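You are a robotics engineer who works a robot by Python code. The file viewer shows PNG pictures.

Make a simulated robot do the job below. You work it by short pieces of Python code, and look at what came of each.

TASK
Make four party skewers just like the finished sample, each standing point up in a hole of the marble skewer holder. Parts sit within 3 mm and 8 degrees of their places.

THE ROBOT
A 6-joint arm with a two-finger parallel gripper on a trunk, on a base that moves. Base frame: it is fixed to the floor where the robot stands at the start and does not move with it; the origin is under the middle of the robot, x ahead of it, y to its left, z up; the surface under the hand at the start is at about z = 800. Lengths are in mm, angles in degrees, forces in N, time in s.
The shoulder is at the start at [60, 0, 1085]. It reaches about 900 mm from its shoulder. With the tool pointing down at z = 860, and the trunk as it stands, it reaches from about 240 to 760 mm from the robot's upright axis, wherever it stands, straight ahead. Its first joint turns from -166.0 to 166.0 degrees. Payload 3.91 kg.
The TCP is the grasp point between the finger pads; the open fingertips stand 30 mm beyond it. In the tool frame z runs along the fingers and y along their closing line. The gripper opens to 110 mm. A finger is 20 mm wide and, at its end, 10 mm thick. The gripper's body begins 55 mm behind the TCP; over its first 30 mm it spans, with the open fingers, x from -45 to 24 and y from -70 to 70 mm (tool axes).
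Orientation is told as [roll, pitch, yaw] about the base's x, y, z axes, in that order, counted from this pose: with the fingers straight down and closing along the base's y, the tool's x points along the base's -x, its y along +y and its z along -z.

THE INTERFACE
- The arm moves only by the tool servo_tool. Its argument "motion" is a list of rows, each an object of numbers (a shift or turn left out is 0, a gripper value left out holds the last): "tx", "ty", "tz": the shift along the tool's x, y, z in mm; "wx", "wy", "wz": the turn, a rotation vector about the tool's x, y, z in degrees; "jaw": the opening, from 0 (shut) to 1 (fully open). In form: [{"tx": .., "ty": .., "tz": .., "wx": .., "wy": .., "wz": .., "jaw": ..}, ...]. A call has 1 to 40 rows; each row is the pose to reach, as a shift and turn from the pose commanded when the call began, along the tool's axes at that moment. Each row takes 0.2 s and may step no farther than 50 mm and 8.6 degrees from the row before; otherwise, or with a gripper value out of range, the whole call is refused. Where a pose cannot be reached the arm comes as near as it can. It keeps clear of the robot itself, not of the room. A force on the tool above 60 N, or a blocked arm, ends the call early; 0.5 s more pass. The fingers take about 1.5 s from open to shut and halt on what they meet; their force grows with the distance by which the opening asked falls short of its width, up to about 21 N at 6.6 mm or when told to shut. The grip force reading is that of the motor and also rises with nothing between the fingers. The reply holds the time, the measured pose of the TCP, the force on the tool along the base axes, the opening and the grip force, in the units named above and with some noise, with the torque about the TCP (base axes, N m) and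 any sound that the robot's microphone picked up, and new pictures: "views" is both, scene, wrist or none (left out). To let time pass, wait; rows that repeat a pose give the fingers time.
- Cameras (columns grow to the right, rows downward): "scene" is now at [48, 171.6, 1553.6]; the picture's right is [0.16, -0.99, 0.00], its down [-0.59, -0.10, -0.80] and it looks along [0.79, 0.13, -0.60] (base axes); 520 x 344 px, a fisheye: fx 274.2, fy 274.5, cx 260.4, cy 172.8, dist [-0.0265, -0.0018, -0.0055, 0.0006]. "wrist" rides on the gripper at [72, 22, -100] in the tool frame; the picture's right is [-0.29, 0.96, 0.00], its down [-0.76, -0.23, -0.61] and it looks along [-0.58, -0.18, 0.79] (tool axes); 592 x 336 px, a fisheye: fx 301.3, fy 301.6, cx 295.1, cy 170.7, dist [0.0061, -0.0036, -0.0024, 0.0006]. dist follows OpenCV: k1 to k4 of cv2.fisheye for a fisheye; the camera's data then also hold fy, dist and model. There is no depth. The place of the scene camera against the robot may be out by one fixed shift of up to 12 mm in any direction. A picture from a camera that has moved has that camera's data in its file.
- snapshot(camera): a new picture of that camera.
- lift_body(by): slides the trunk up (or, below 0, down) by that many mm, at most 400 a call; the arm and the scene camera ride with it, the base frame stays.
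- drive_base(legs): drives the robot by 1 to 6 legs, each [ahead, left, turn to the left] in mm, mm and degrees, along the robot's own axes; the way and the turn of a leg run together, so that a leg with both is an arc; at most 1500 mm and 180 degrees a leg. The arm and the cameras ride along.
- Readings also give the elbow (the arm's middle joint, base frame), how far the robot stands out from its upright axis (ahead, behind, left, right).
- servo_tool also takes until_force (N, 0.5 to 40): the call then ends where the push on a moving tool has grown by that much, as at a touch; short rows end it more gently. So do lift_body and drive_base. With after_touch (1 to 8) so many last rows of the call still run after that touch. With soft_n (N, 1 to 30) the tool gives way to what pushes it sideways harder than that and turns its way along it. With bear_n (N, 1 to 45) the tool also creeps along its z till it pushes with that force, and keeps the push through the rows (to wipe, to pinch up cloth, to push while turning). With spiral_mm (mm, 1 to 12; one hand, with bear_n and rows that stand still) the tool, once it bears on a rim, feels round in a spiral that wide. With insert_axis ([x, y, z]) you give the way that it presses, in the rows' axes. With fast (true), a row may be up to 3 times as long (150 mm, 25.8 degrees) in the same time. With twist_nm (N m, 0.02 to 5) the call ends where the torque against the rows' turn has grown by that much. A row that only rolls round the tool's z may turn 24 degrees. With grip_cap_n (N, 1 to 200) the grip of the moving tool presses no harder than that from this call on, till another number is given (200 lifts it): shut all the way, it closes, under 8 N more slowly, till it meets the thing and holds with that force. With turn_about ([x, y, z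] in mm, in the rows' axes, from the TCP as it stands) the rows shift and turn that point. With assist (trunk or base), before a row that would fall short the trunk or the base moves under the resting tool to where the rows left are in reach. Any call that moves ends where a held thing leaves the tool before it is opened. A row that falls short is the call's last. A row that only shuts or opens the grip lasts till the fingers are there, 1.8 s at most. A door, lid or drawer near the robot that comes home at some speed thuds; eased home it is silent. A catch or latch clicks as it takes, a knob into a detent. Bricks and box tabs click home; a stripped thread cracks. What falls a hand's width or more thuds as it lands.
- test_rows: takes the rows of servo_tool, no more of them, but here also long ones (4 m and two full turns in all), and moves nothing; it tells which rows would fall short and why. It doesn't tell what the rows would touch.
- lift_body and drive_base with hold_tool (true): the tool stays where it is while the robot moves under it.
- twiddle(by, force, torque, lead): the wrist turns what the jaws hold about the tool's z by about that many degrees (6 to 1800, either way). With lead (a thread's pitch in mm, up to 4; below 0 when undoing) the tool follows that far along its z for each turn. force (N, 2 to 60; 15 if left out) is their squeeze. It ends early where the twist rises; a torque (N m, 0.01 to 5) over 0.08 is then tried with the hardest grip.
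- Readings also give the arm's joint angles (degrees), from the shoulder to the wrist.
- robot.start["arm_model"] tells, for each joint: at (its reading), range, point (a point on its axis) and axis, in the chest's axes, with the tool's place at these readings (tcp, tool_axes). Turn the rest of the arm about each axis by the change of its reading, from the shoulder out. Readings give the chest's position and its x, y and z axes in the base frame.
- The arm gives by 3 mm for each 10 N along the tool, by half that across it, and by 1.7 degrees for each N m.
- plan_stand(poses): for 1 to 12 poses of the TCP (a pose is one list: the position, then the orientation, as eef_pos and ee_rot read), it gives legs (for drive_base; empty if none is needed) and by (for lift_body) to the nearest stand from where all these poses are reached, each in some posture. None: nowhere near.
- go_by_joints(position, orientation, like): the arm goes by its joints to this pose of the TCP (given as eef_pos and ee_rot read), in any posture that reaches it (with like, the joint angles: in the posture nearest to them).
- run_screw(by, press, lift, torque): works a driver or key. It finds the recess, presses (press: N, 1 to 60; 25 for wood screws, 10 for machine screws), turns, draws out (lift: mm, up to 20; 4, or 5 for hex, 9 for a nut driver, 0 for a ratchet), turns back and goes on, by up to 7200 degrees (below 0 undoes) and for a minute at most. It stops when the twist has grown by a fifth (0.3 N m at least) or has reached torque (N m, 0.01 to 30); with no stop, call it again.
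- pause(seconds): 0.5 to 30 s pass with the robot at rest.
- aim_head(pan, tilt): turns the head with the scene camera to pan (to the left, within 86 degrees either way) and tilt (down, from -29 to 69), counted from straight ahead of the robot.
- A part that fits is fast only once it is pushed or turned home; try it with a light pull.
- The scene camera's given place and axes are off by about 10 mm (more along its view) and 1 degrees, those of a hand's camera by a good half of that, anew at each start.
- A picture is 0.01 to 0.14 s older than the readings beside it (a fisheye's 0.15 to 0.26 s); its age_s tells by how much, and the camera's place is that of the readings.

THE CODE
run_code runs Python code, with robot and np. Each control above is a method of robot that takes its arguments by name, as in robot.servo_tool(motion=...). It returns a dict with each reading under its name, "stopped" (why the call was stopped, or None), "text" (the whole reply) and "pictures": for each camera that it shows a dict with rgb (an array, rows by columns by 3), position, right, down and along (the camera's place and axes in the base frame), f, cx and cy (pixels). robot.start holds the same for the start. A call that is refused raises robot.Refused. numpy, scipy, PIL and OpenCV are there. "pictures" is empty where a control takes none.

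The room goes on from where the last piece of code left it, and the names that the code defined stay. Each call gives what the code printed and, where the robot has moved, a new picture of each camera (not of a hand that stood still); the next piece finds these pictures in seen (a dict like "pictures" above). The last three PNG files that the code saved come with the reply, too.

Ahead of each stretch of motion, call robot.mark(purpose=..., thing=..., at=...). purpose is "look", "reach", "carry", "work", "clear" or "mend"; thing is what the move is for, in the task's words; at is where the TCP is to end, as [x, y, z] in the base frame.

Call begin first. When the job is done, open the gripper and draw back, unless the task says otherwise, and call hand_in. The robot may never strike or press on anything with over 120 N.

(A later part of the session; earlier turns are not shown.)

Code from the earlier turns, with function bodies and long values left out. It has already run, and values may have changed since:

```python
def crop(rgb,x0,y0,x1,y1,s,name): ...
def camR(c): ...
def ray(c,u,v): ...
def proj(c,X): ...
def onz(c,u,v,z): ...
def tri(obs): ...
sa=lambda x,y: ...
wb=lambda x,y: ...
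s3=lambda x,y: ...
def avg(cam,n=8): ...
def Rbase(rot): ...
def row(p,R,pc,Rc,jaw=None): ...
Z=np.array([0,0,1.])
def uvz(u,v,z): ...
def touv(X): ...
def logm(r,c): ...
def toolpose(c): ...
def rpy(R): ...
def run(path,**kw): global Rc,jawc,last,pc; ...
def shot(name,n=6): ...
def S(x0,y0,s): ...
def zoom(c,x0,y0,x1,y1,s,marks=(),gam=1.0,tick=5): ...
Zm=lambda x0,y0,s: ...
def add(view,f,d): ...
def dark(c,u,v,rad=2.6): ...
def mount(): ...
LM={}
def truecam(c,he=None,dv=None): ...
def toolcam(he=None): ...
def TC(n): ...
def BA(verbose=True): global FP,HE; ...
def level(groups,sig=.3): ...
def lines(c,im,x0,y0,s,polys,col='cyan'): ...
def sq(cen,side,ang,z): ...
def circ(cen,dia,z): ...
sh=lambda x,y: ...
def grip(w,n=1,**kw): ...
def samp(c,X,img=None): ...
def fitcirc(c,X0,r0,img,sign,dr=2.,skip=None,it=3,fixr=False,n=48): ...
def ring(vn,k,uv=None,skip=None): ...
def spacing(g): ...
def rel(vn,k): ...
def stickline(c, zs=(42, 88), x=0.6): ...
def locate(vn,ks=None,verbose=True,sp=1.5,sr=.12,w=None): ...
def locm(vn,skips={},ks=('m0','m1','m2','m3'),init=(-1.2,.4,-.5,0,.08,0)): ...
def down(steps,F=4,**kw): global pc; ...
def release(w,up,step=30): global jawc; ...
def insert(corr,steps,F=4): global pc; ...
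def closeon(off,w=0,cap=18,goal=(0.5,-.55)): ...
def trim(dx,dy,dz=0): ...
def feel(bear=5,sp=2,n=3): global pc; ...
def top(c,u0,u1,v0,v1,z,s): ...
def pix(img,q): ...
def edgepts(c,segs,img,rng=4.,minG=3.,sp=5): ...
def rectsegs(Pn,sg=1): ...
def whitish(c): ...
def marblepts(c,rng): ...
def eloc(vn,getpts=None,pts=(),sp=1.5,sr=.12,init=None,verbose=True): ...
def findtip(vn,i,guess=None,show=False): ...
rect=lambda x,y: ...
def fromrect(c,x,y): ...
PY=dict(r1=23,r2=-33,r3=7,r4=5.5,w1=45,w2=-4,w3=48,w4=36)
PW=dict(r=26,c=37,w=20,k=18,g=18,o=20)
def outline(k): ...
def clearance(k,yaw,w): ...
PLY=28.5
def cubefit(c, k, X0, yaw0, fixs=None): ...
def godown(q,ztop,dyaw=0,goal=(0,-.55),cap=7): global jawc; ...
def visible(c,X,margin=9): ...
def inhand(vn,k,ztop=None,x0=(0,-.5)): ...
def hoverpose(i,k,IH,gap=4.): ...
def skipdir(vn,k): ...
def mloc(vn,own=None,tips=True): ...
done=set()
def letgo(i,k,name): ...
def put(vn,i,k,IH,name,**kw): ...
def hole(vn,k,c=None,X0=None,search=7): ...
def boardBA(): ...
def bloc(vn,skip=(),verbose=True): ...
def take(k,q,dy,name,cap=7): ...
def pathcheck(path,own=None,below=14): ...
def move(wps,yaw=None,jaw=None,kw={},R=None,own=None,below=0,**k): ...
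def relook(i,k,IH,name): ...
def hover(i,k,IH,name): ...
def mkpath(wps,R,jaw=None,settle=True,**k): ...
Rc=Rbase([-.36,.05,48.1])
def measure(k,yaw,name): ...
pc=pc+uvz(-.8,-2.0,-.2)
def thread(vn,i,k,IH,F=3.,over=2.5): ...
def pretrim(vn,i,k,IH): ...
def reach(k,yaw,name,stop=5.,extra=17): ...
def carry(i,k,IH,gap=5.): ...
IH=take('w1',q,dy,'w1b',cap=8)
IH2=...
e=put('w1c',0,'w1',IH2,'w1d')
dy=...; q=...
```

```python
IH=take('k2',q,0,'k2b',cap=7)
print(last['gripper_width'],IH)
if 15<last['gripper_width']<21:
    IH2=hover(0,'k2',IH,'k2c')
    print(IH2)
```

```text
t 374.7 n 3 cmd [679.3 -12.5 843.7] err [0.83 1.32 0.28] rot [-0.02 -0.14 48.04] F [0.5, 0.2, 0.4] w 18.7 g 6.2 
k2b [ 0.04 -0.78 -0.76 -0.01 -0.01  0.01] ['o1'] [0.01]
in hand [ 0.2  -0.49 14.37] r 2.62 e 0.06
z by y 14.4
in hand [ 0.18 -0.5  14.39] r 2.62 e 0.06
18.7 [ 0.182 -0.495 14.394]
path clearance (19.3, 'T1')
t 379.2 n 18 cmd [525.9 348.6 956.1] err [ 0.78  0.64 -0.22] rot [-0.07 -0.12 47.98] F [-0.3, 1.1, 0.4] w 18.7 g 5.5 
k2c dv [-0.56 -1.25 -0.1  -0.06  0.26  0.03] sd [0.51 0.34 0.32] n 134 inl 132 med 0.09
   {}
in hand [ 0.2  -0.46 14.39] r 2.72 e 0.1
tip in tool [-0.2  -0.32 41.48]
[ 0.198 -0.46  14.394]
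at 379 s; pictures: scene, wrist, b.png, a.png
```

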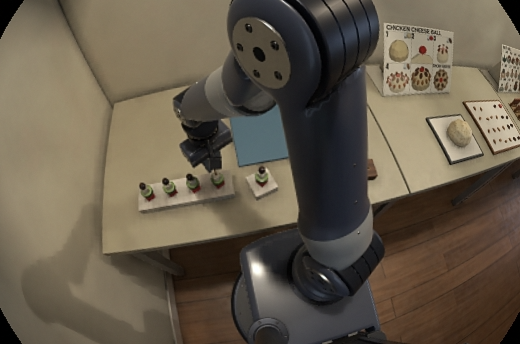

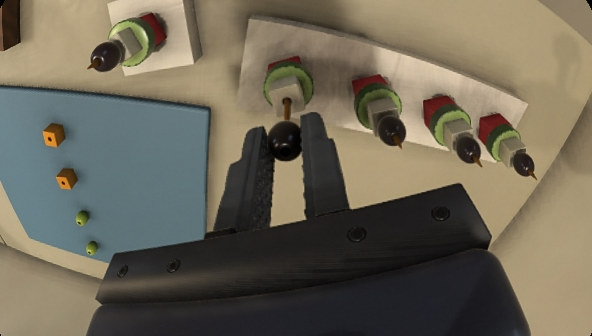

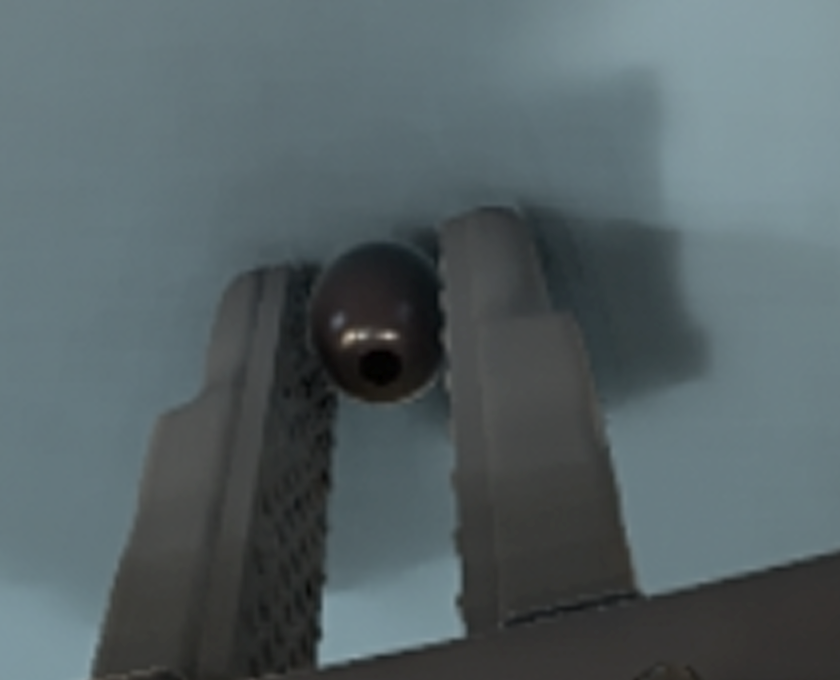

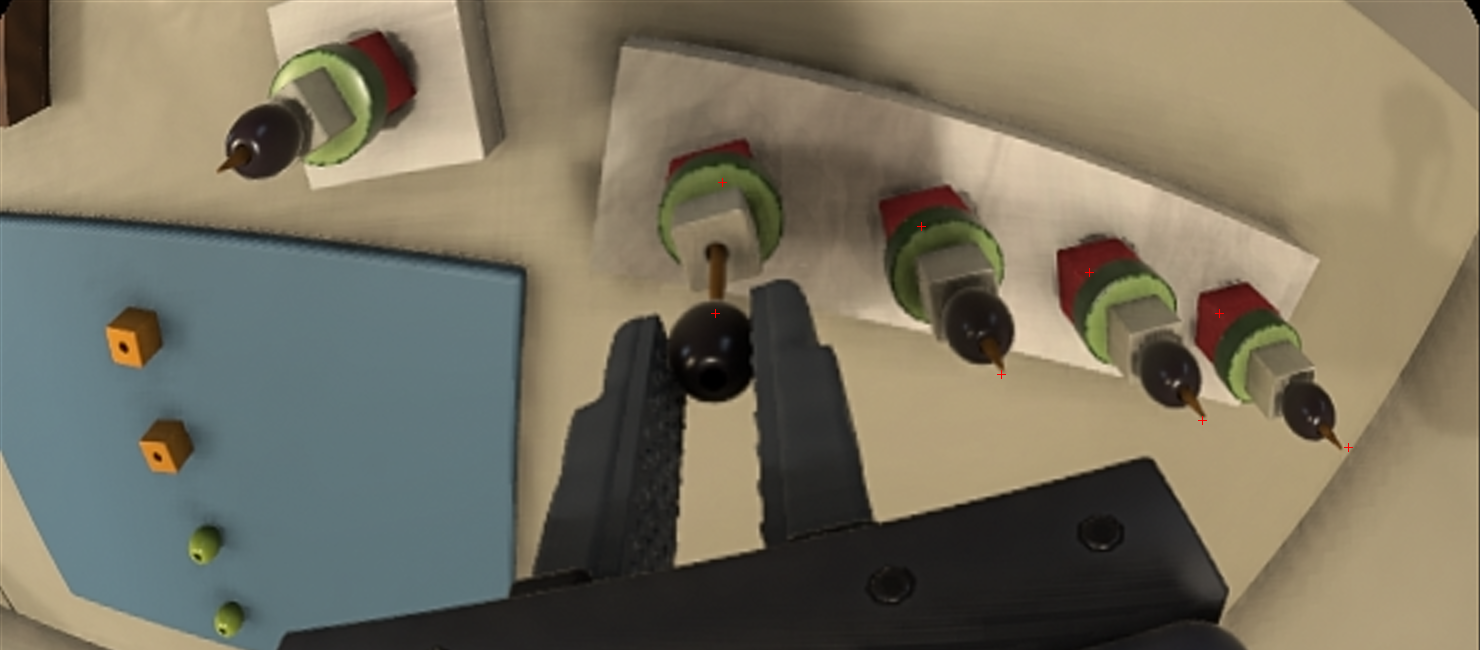

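```python
e=put('k2c',0,'k2',IH2,'k2d')
print(e)
```

```text
gap 4.7 (by command 4.7) corr [-0.43  0.3 ] total 38.3
STOPPED stopped in row 17: the force on the tool changed by as much as was asked; the commanded pose now lies on the row's line, as far along as the tool got
t 383.3 n 17 cmd [525.1 348.8 917.5] err [0. 0. 0.] rot [-0.1  -0.11 47.99] F [-0.6, 0.4, -0.3] w 18.7 g 6.1 
went 38.5 of 38.3
k2d dv [ 1.06 -0.15 -0.37 -0.01  0.16  0.01] sd [0.31 0.23 0.26] n 122 inl 120 med 0.11
   {}
piece foot off axis [ 0.4 -1.1] z over seat -0.4
0.22466233100590216
at 383 s; pictures: scene, wrist, c.png
```

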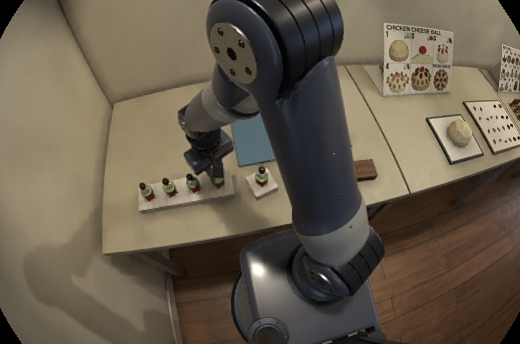

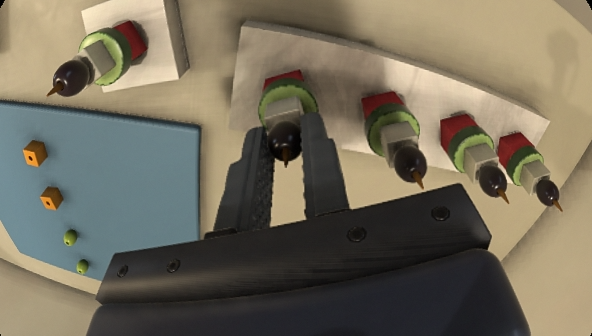

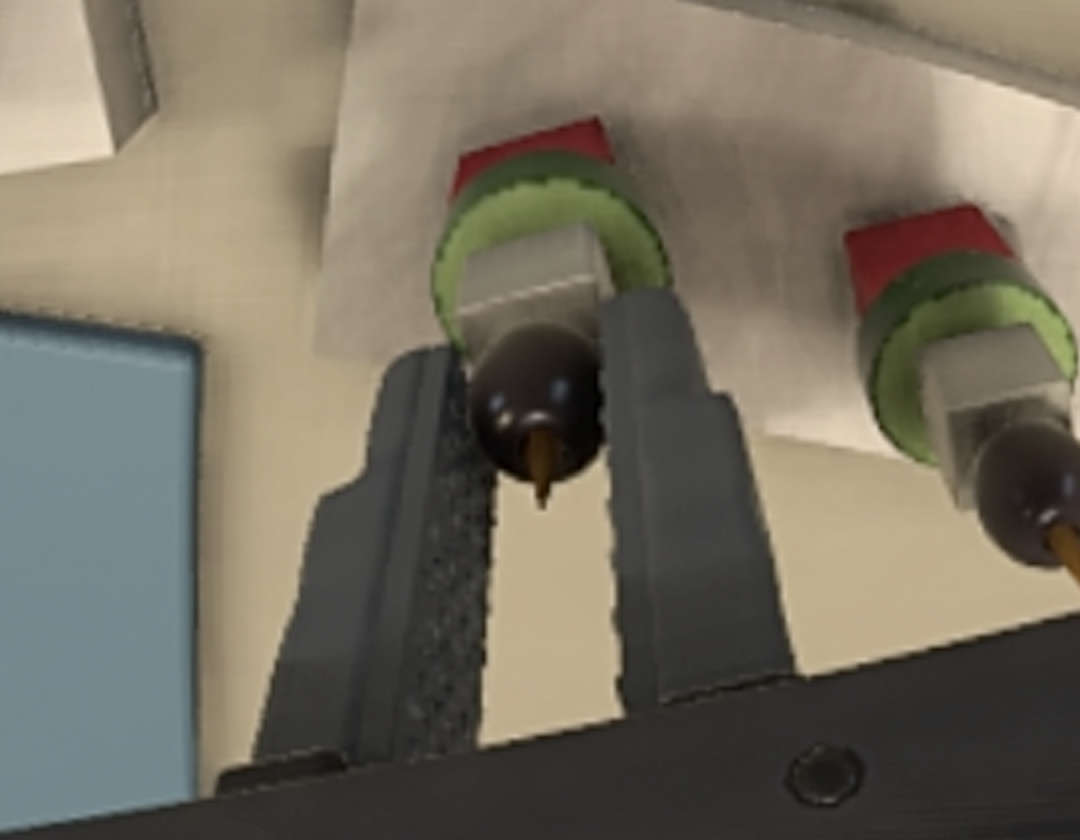

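```python
end=pc+Z*(1005-pc[2])
robot.mark(purpose='clear',thing='finished party skewers',at=[float(x) for x in end])
w=PW['k']+12
path=[(pc.copy(),Rc.copy(),w/110)]
for dz,j in[(10,w/110),(34,w/110),(60,.42),(79,.56),(1005-pc[2],.68),(1005-pc[2],.68)]:
    path.append((pc+Z*dz,Rc.copy(),j))
r=run(path)
c=shot('fin');done.add(0) if isinstance(done,set) else done.append(0)
mloc('fin');cc=TC('fin')
zoom(c,60,20,560,230,3).save('a.png')
s=robot.snapshot(camera='scene')['pictures']['scene']
zoom(s,125,155,295,225,8).save('b.png')
```

```text
t 385.1 n 7 cmd [ 525.9  350.3 1005. ] err [-0.63 -0.47 -1.15] rot [-0.22 -0.05 48.02] F [0.4, 0.4, 0.6] w 74.8 g 0.0 
fin dv [ 1.94 -0.38 -3.68  0.01  0.24 -0.02] sd [0.81 0.46 0.35] n 146 inl 146 med 0.11
   {}
at 385 s; pictures: scene, wrist, a.png, b.png
```

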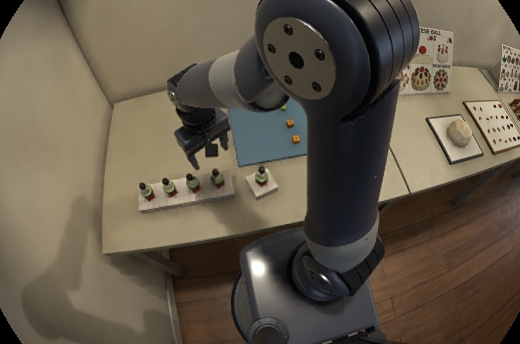

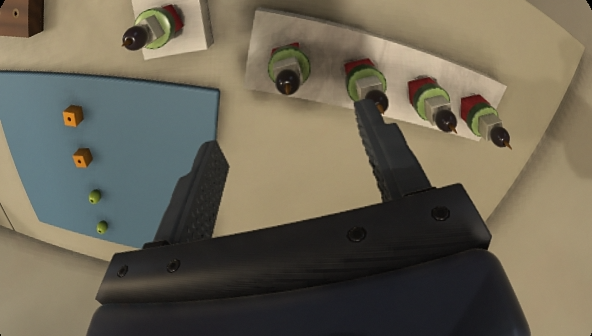

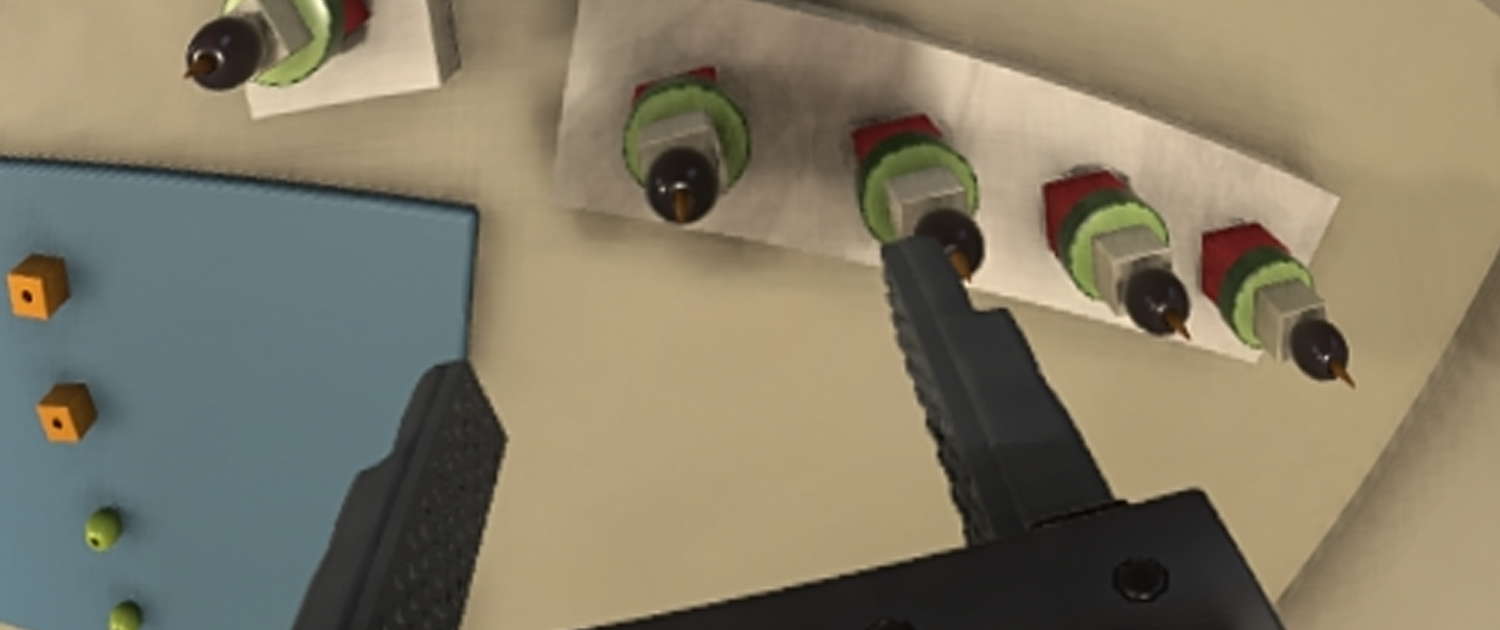

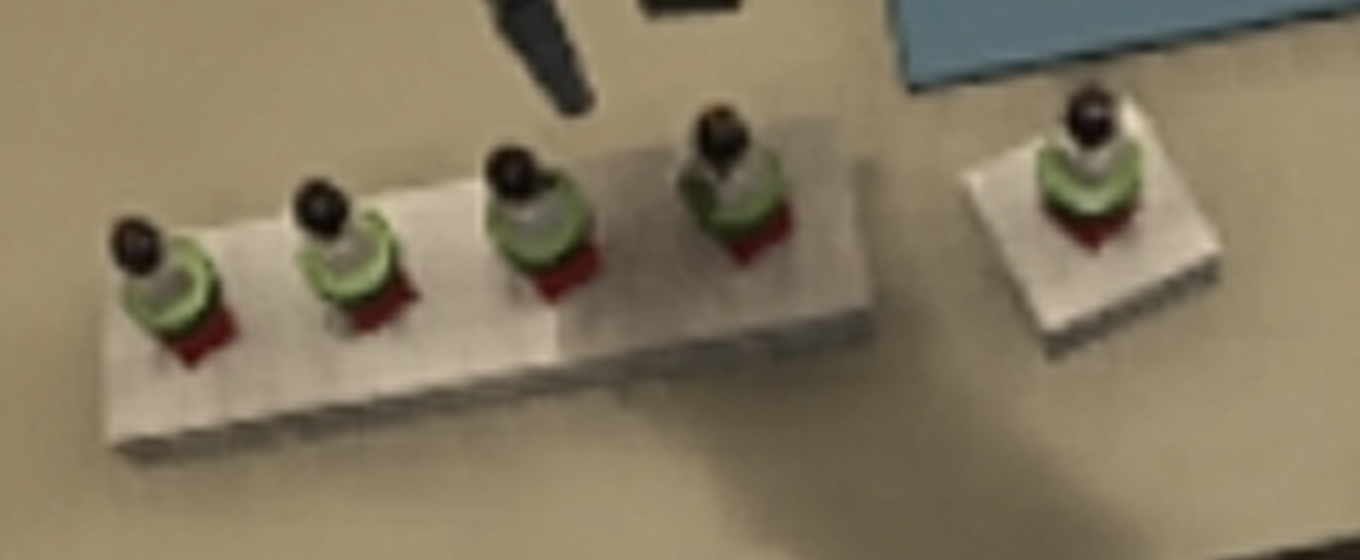

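```python
from PIL import Image,ImageDraw
print(PW, [k for k in LM])
def sq(c0,z,s,yaw):
    a=np.radians(yaw+45+90*np.arange(5));return [uvz(c0[0]+s/2**.5*np.cos(t),c0[1]+s/2**.5*np.sin(t),z) for t in a]
def overlay(vn,i,sc=12,yr=28.5,yw=28.5,half=42):
    c=TC(vn);m=touv(LM['m%d'%i]);ctr=proj(c,uvz(m[0],m[1],868))
    x0,y0=int(ctr[0]-half),int(ctr[1]-half)
    im=Image.fromarray(c['rgb']).crop((x0,y0,x0+2*half,y0+2*half)).resize((2*half*sc,2*half*sc),Image.BICUBIC)
    im=Image.fromarray((255*(np.array(im)/255.)**.75).astype(np.uint8))
    d=ImageDraw.Draw(im)
    def L(P,col):
        q=[(proj(c,p)-[x0,y0]+.5)*sc for p in P];d.line([tuple(x) for x in q],fill=col,width=1)
    for z in(823.8,849.7):L(sq(m,z,PW['r'],yr),'yellow')
    for z in(861.6,881.6):L(sq(m,z,PW['w'],yw),'cyan')
    t=np.linspace(0,2*np.pi,40)
    L([uvz(m[0]+PW['c']/2*np.cos(a),m[1]+PW['c']/2*np.sin(a),861.6) for a in t],'magenta')
    L([uvz(m[0]+2.6*np.cos(a),m[1]+2.6*np.sin(a),903) for a in t],'white')
    return im
for nm,vn in(('a','k2d'),('b','fin')):
    ims=[overlay(vn,i,sc=8,half=48) for i in range(4)]
    W=ims[0].size[0];o=Image.new('RGB',(2*W,2*W))
    for i,im in enumerate(ims):o.paste(im,((i%2)*W,(i//2)*W))
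    o.save(nm+'.png')
```

```text
{'r': 26, 'c': 36, 'w': 20, 'k': 19, 'g': 20, 'o': 20} ['bFL', 'bFLb', 'bFR', 'bNL', 'bNLb', 'bNR', 'bNRb', 'c1', 'c2', 'c3', 'h0', 'h1', 'h2', 'h3', 'm0', 'm1', 'mFR', 'o1', 'o2', 'r1', 'r2', 'r4', 'rA', 'sa', 'sb', 'sd', 't0', 't1', 't2', 't3', 'w1', 'w2', 'w3', 'w4', 'wA', 'c4', 'm2', 'm3', 'mFL', 'mNL', 'mNR', 'mNRb', 'rB', 'sc', 'st', 'wB', 'T1', 'T2', 'T3', 'T0', 'k1', 'k2', 'k3', 'k4', 'g1', 'g2', 'r3']
at 385 s; pictures: a.png, b.png
```

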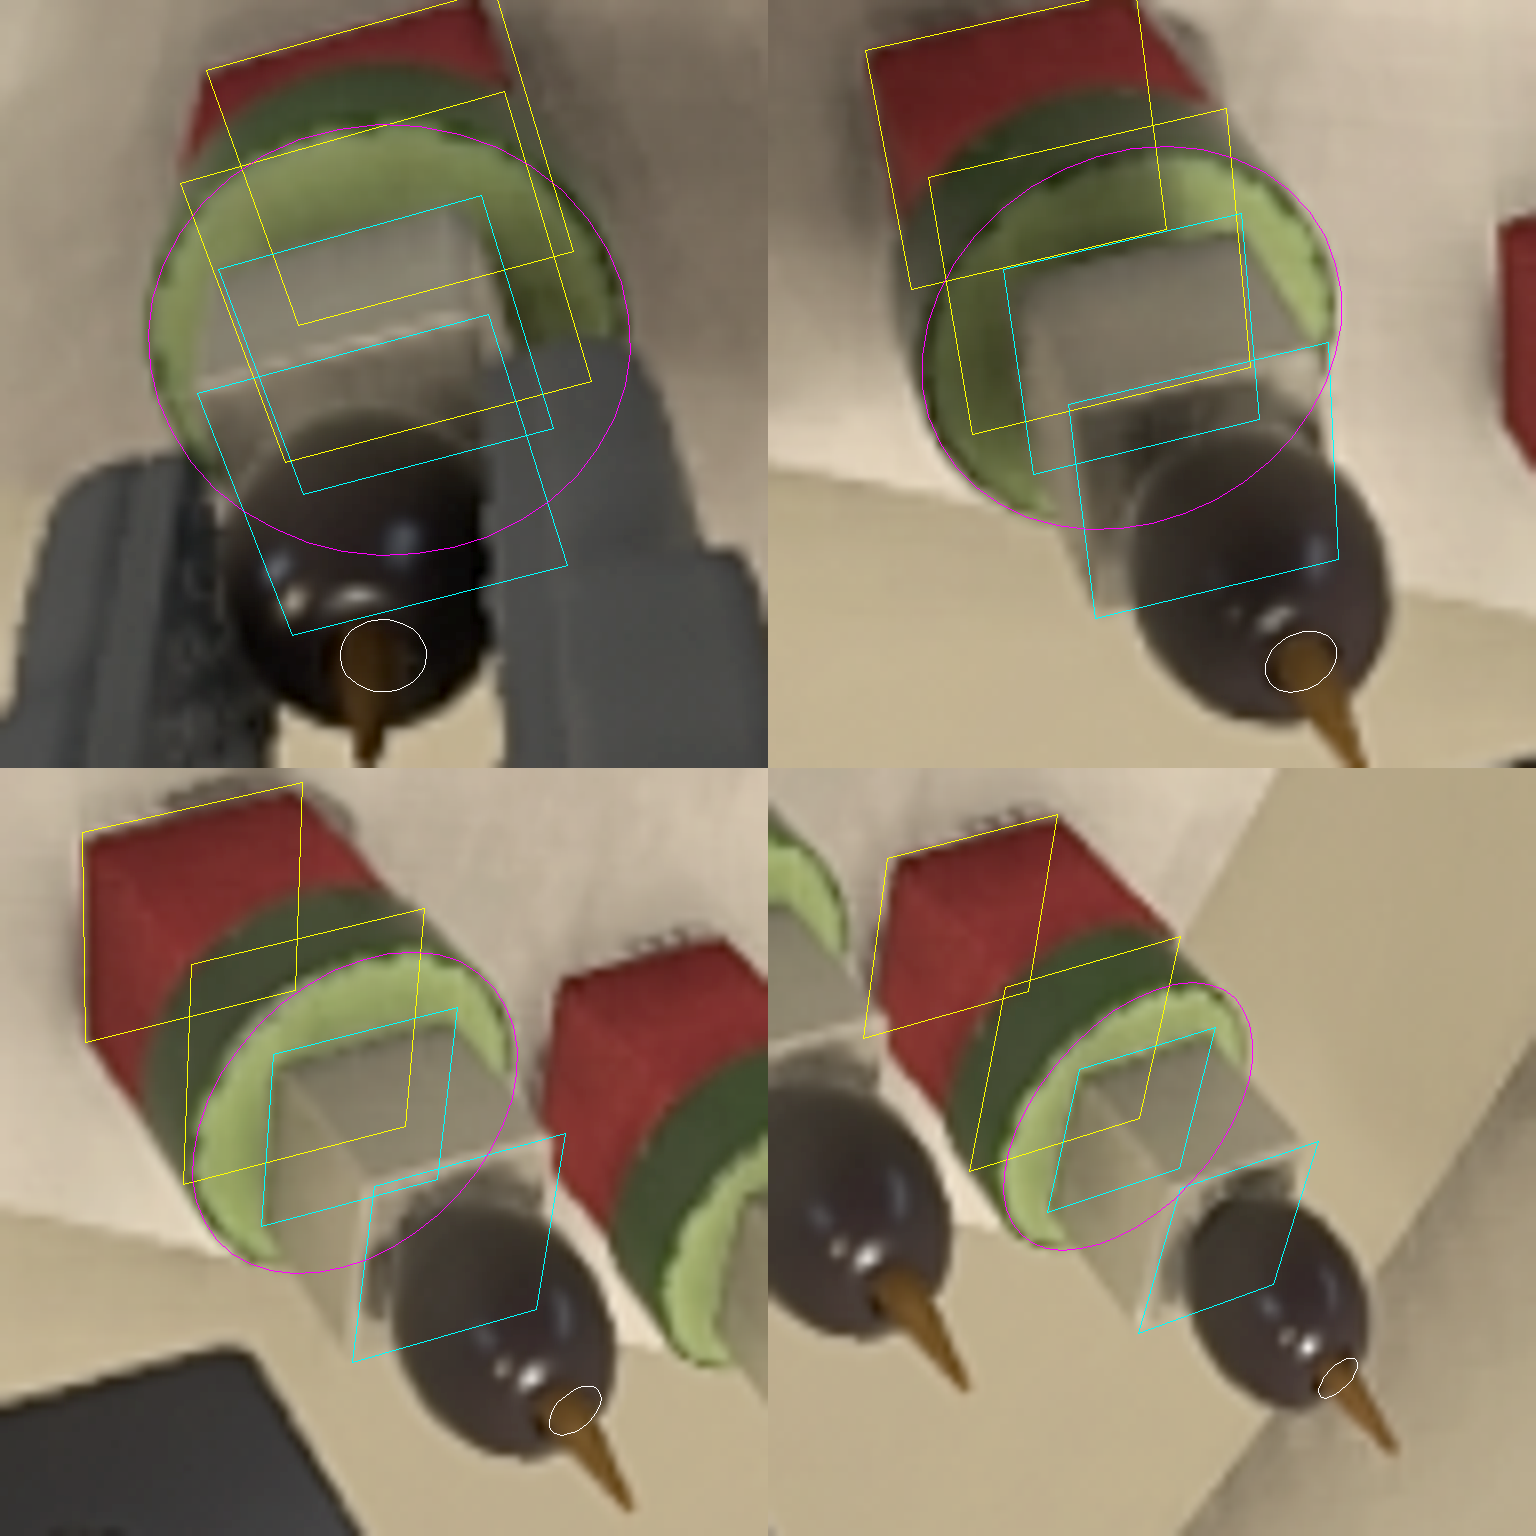

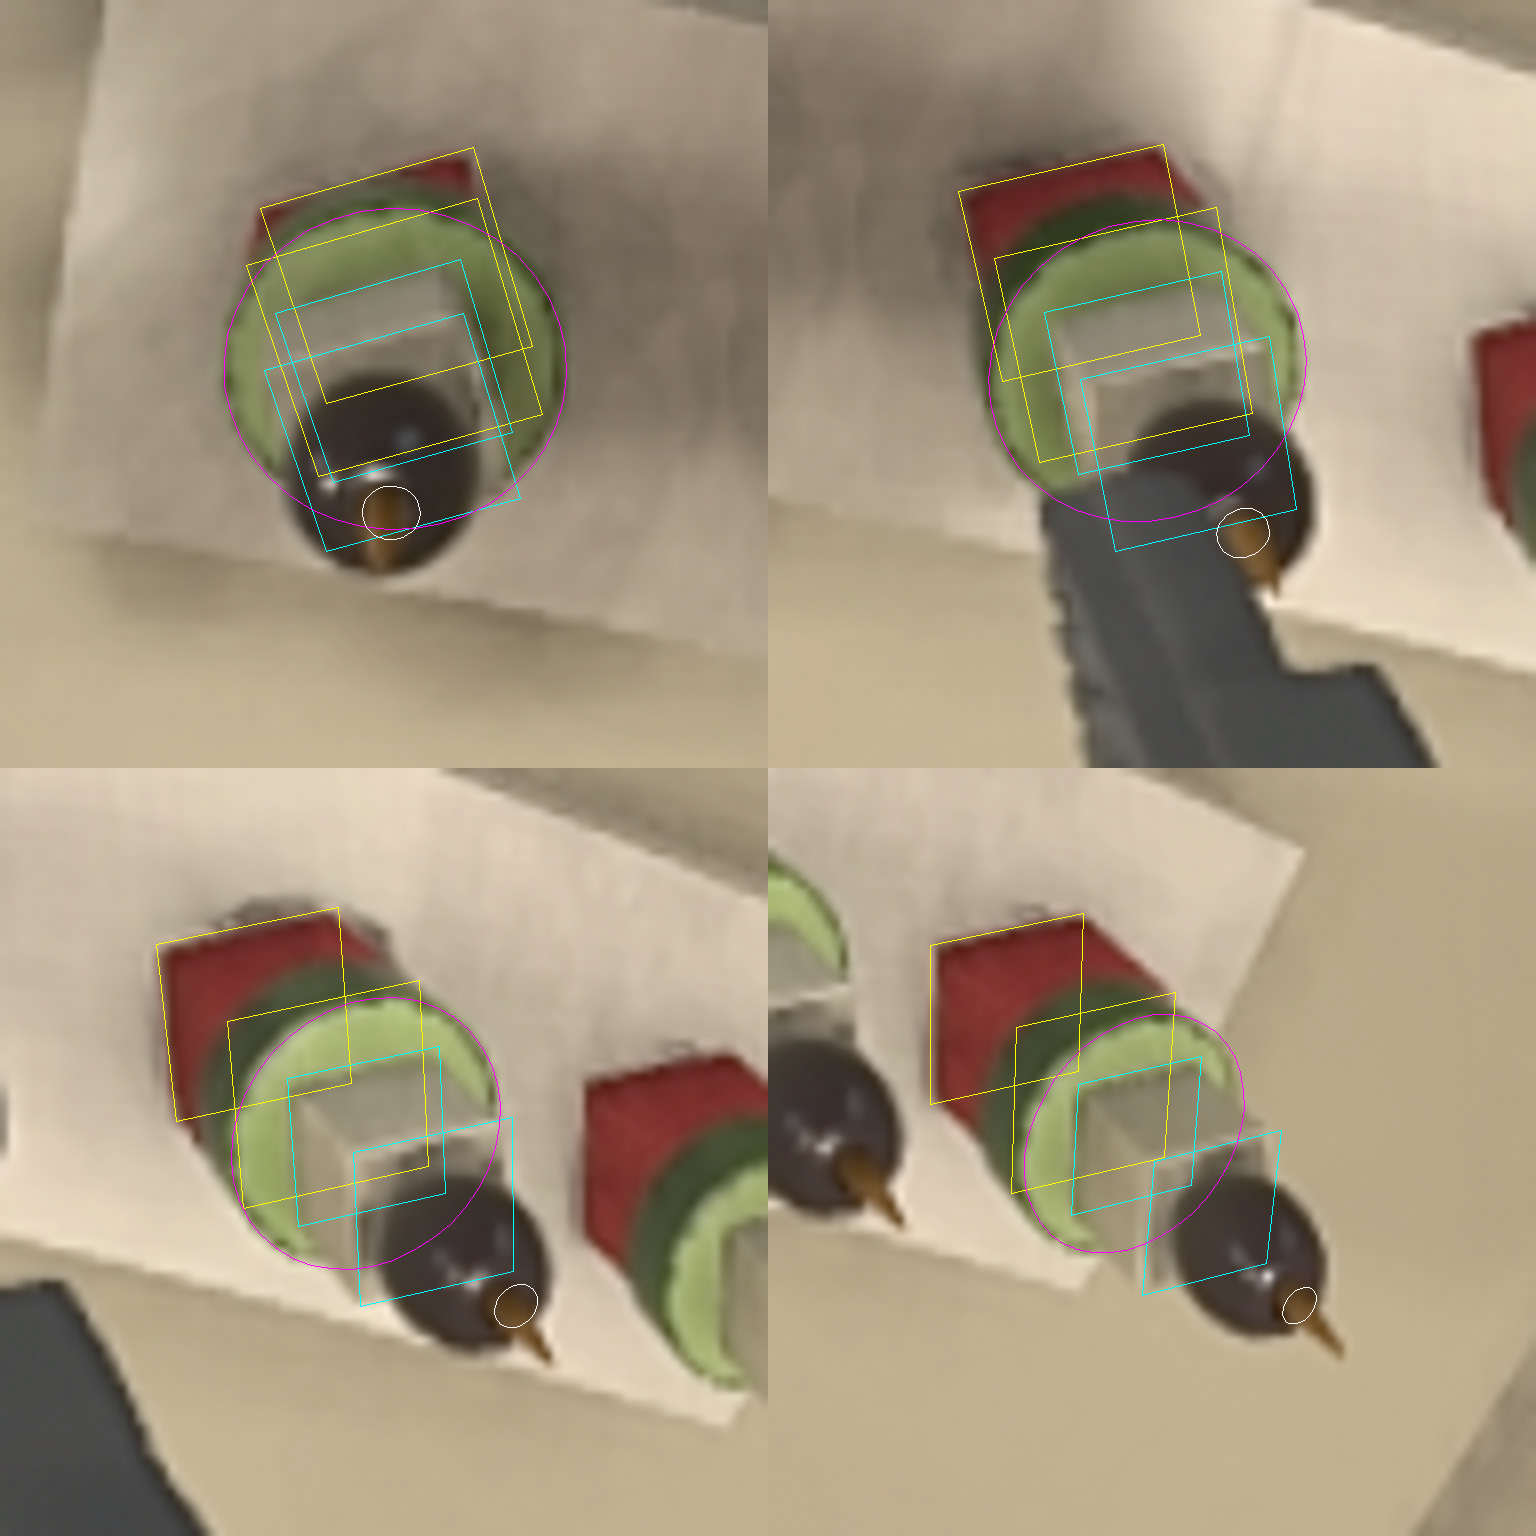

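Request:
hand_in()

```text
Handed in.
```

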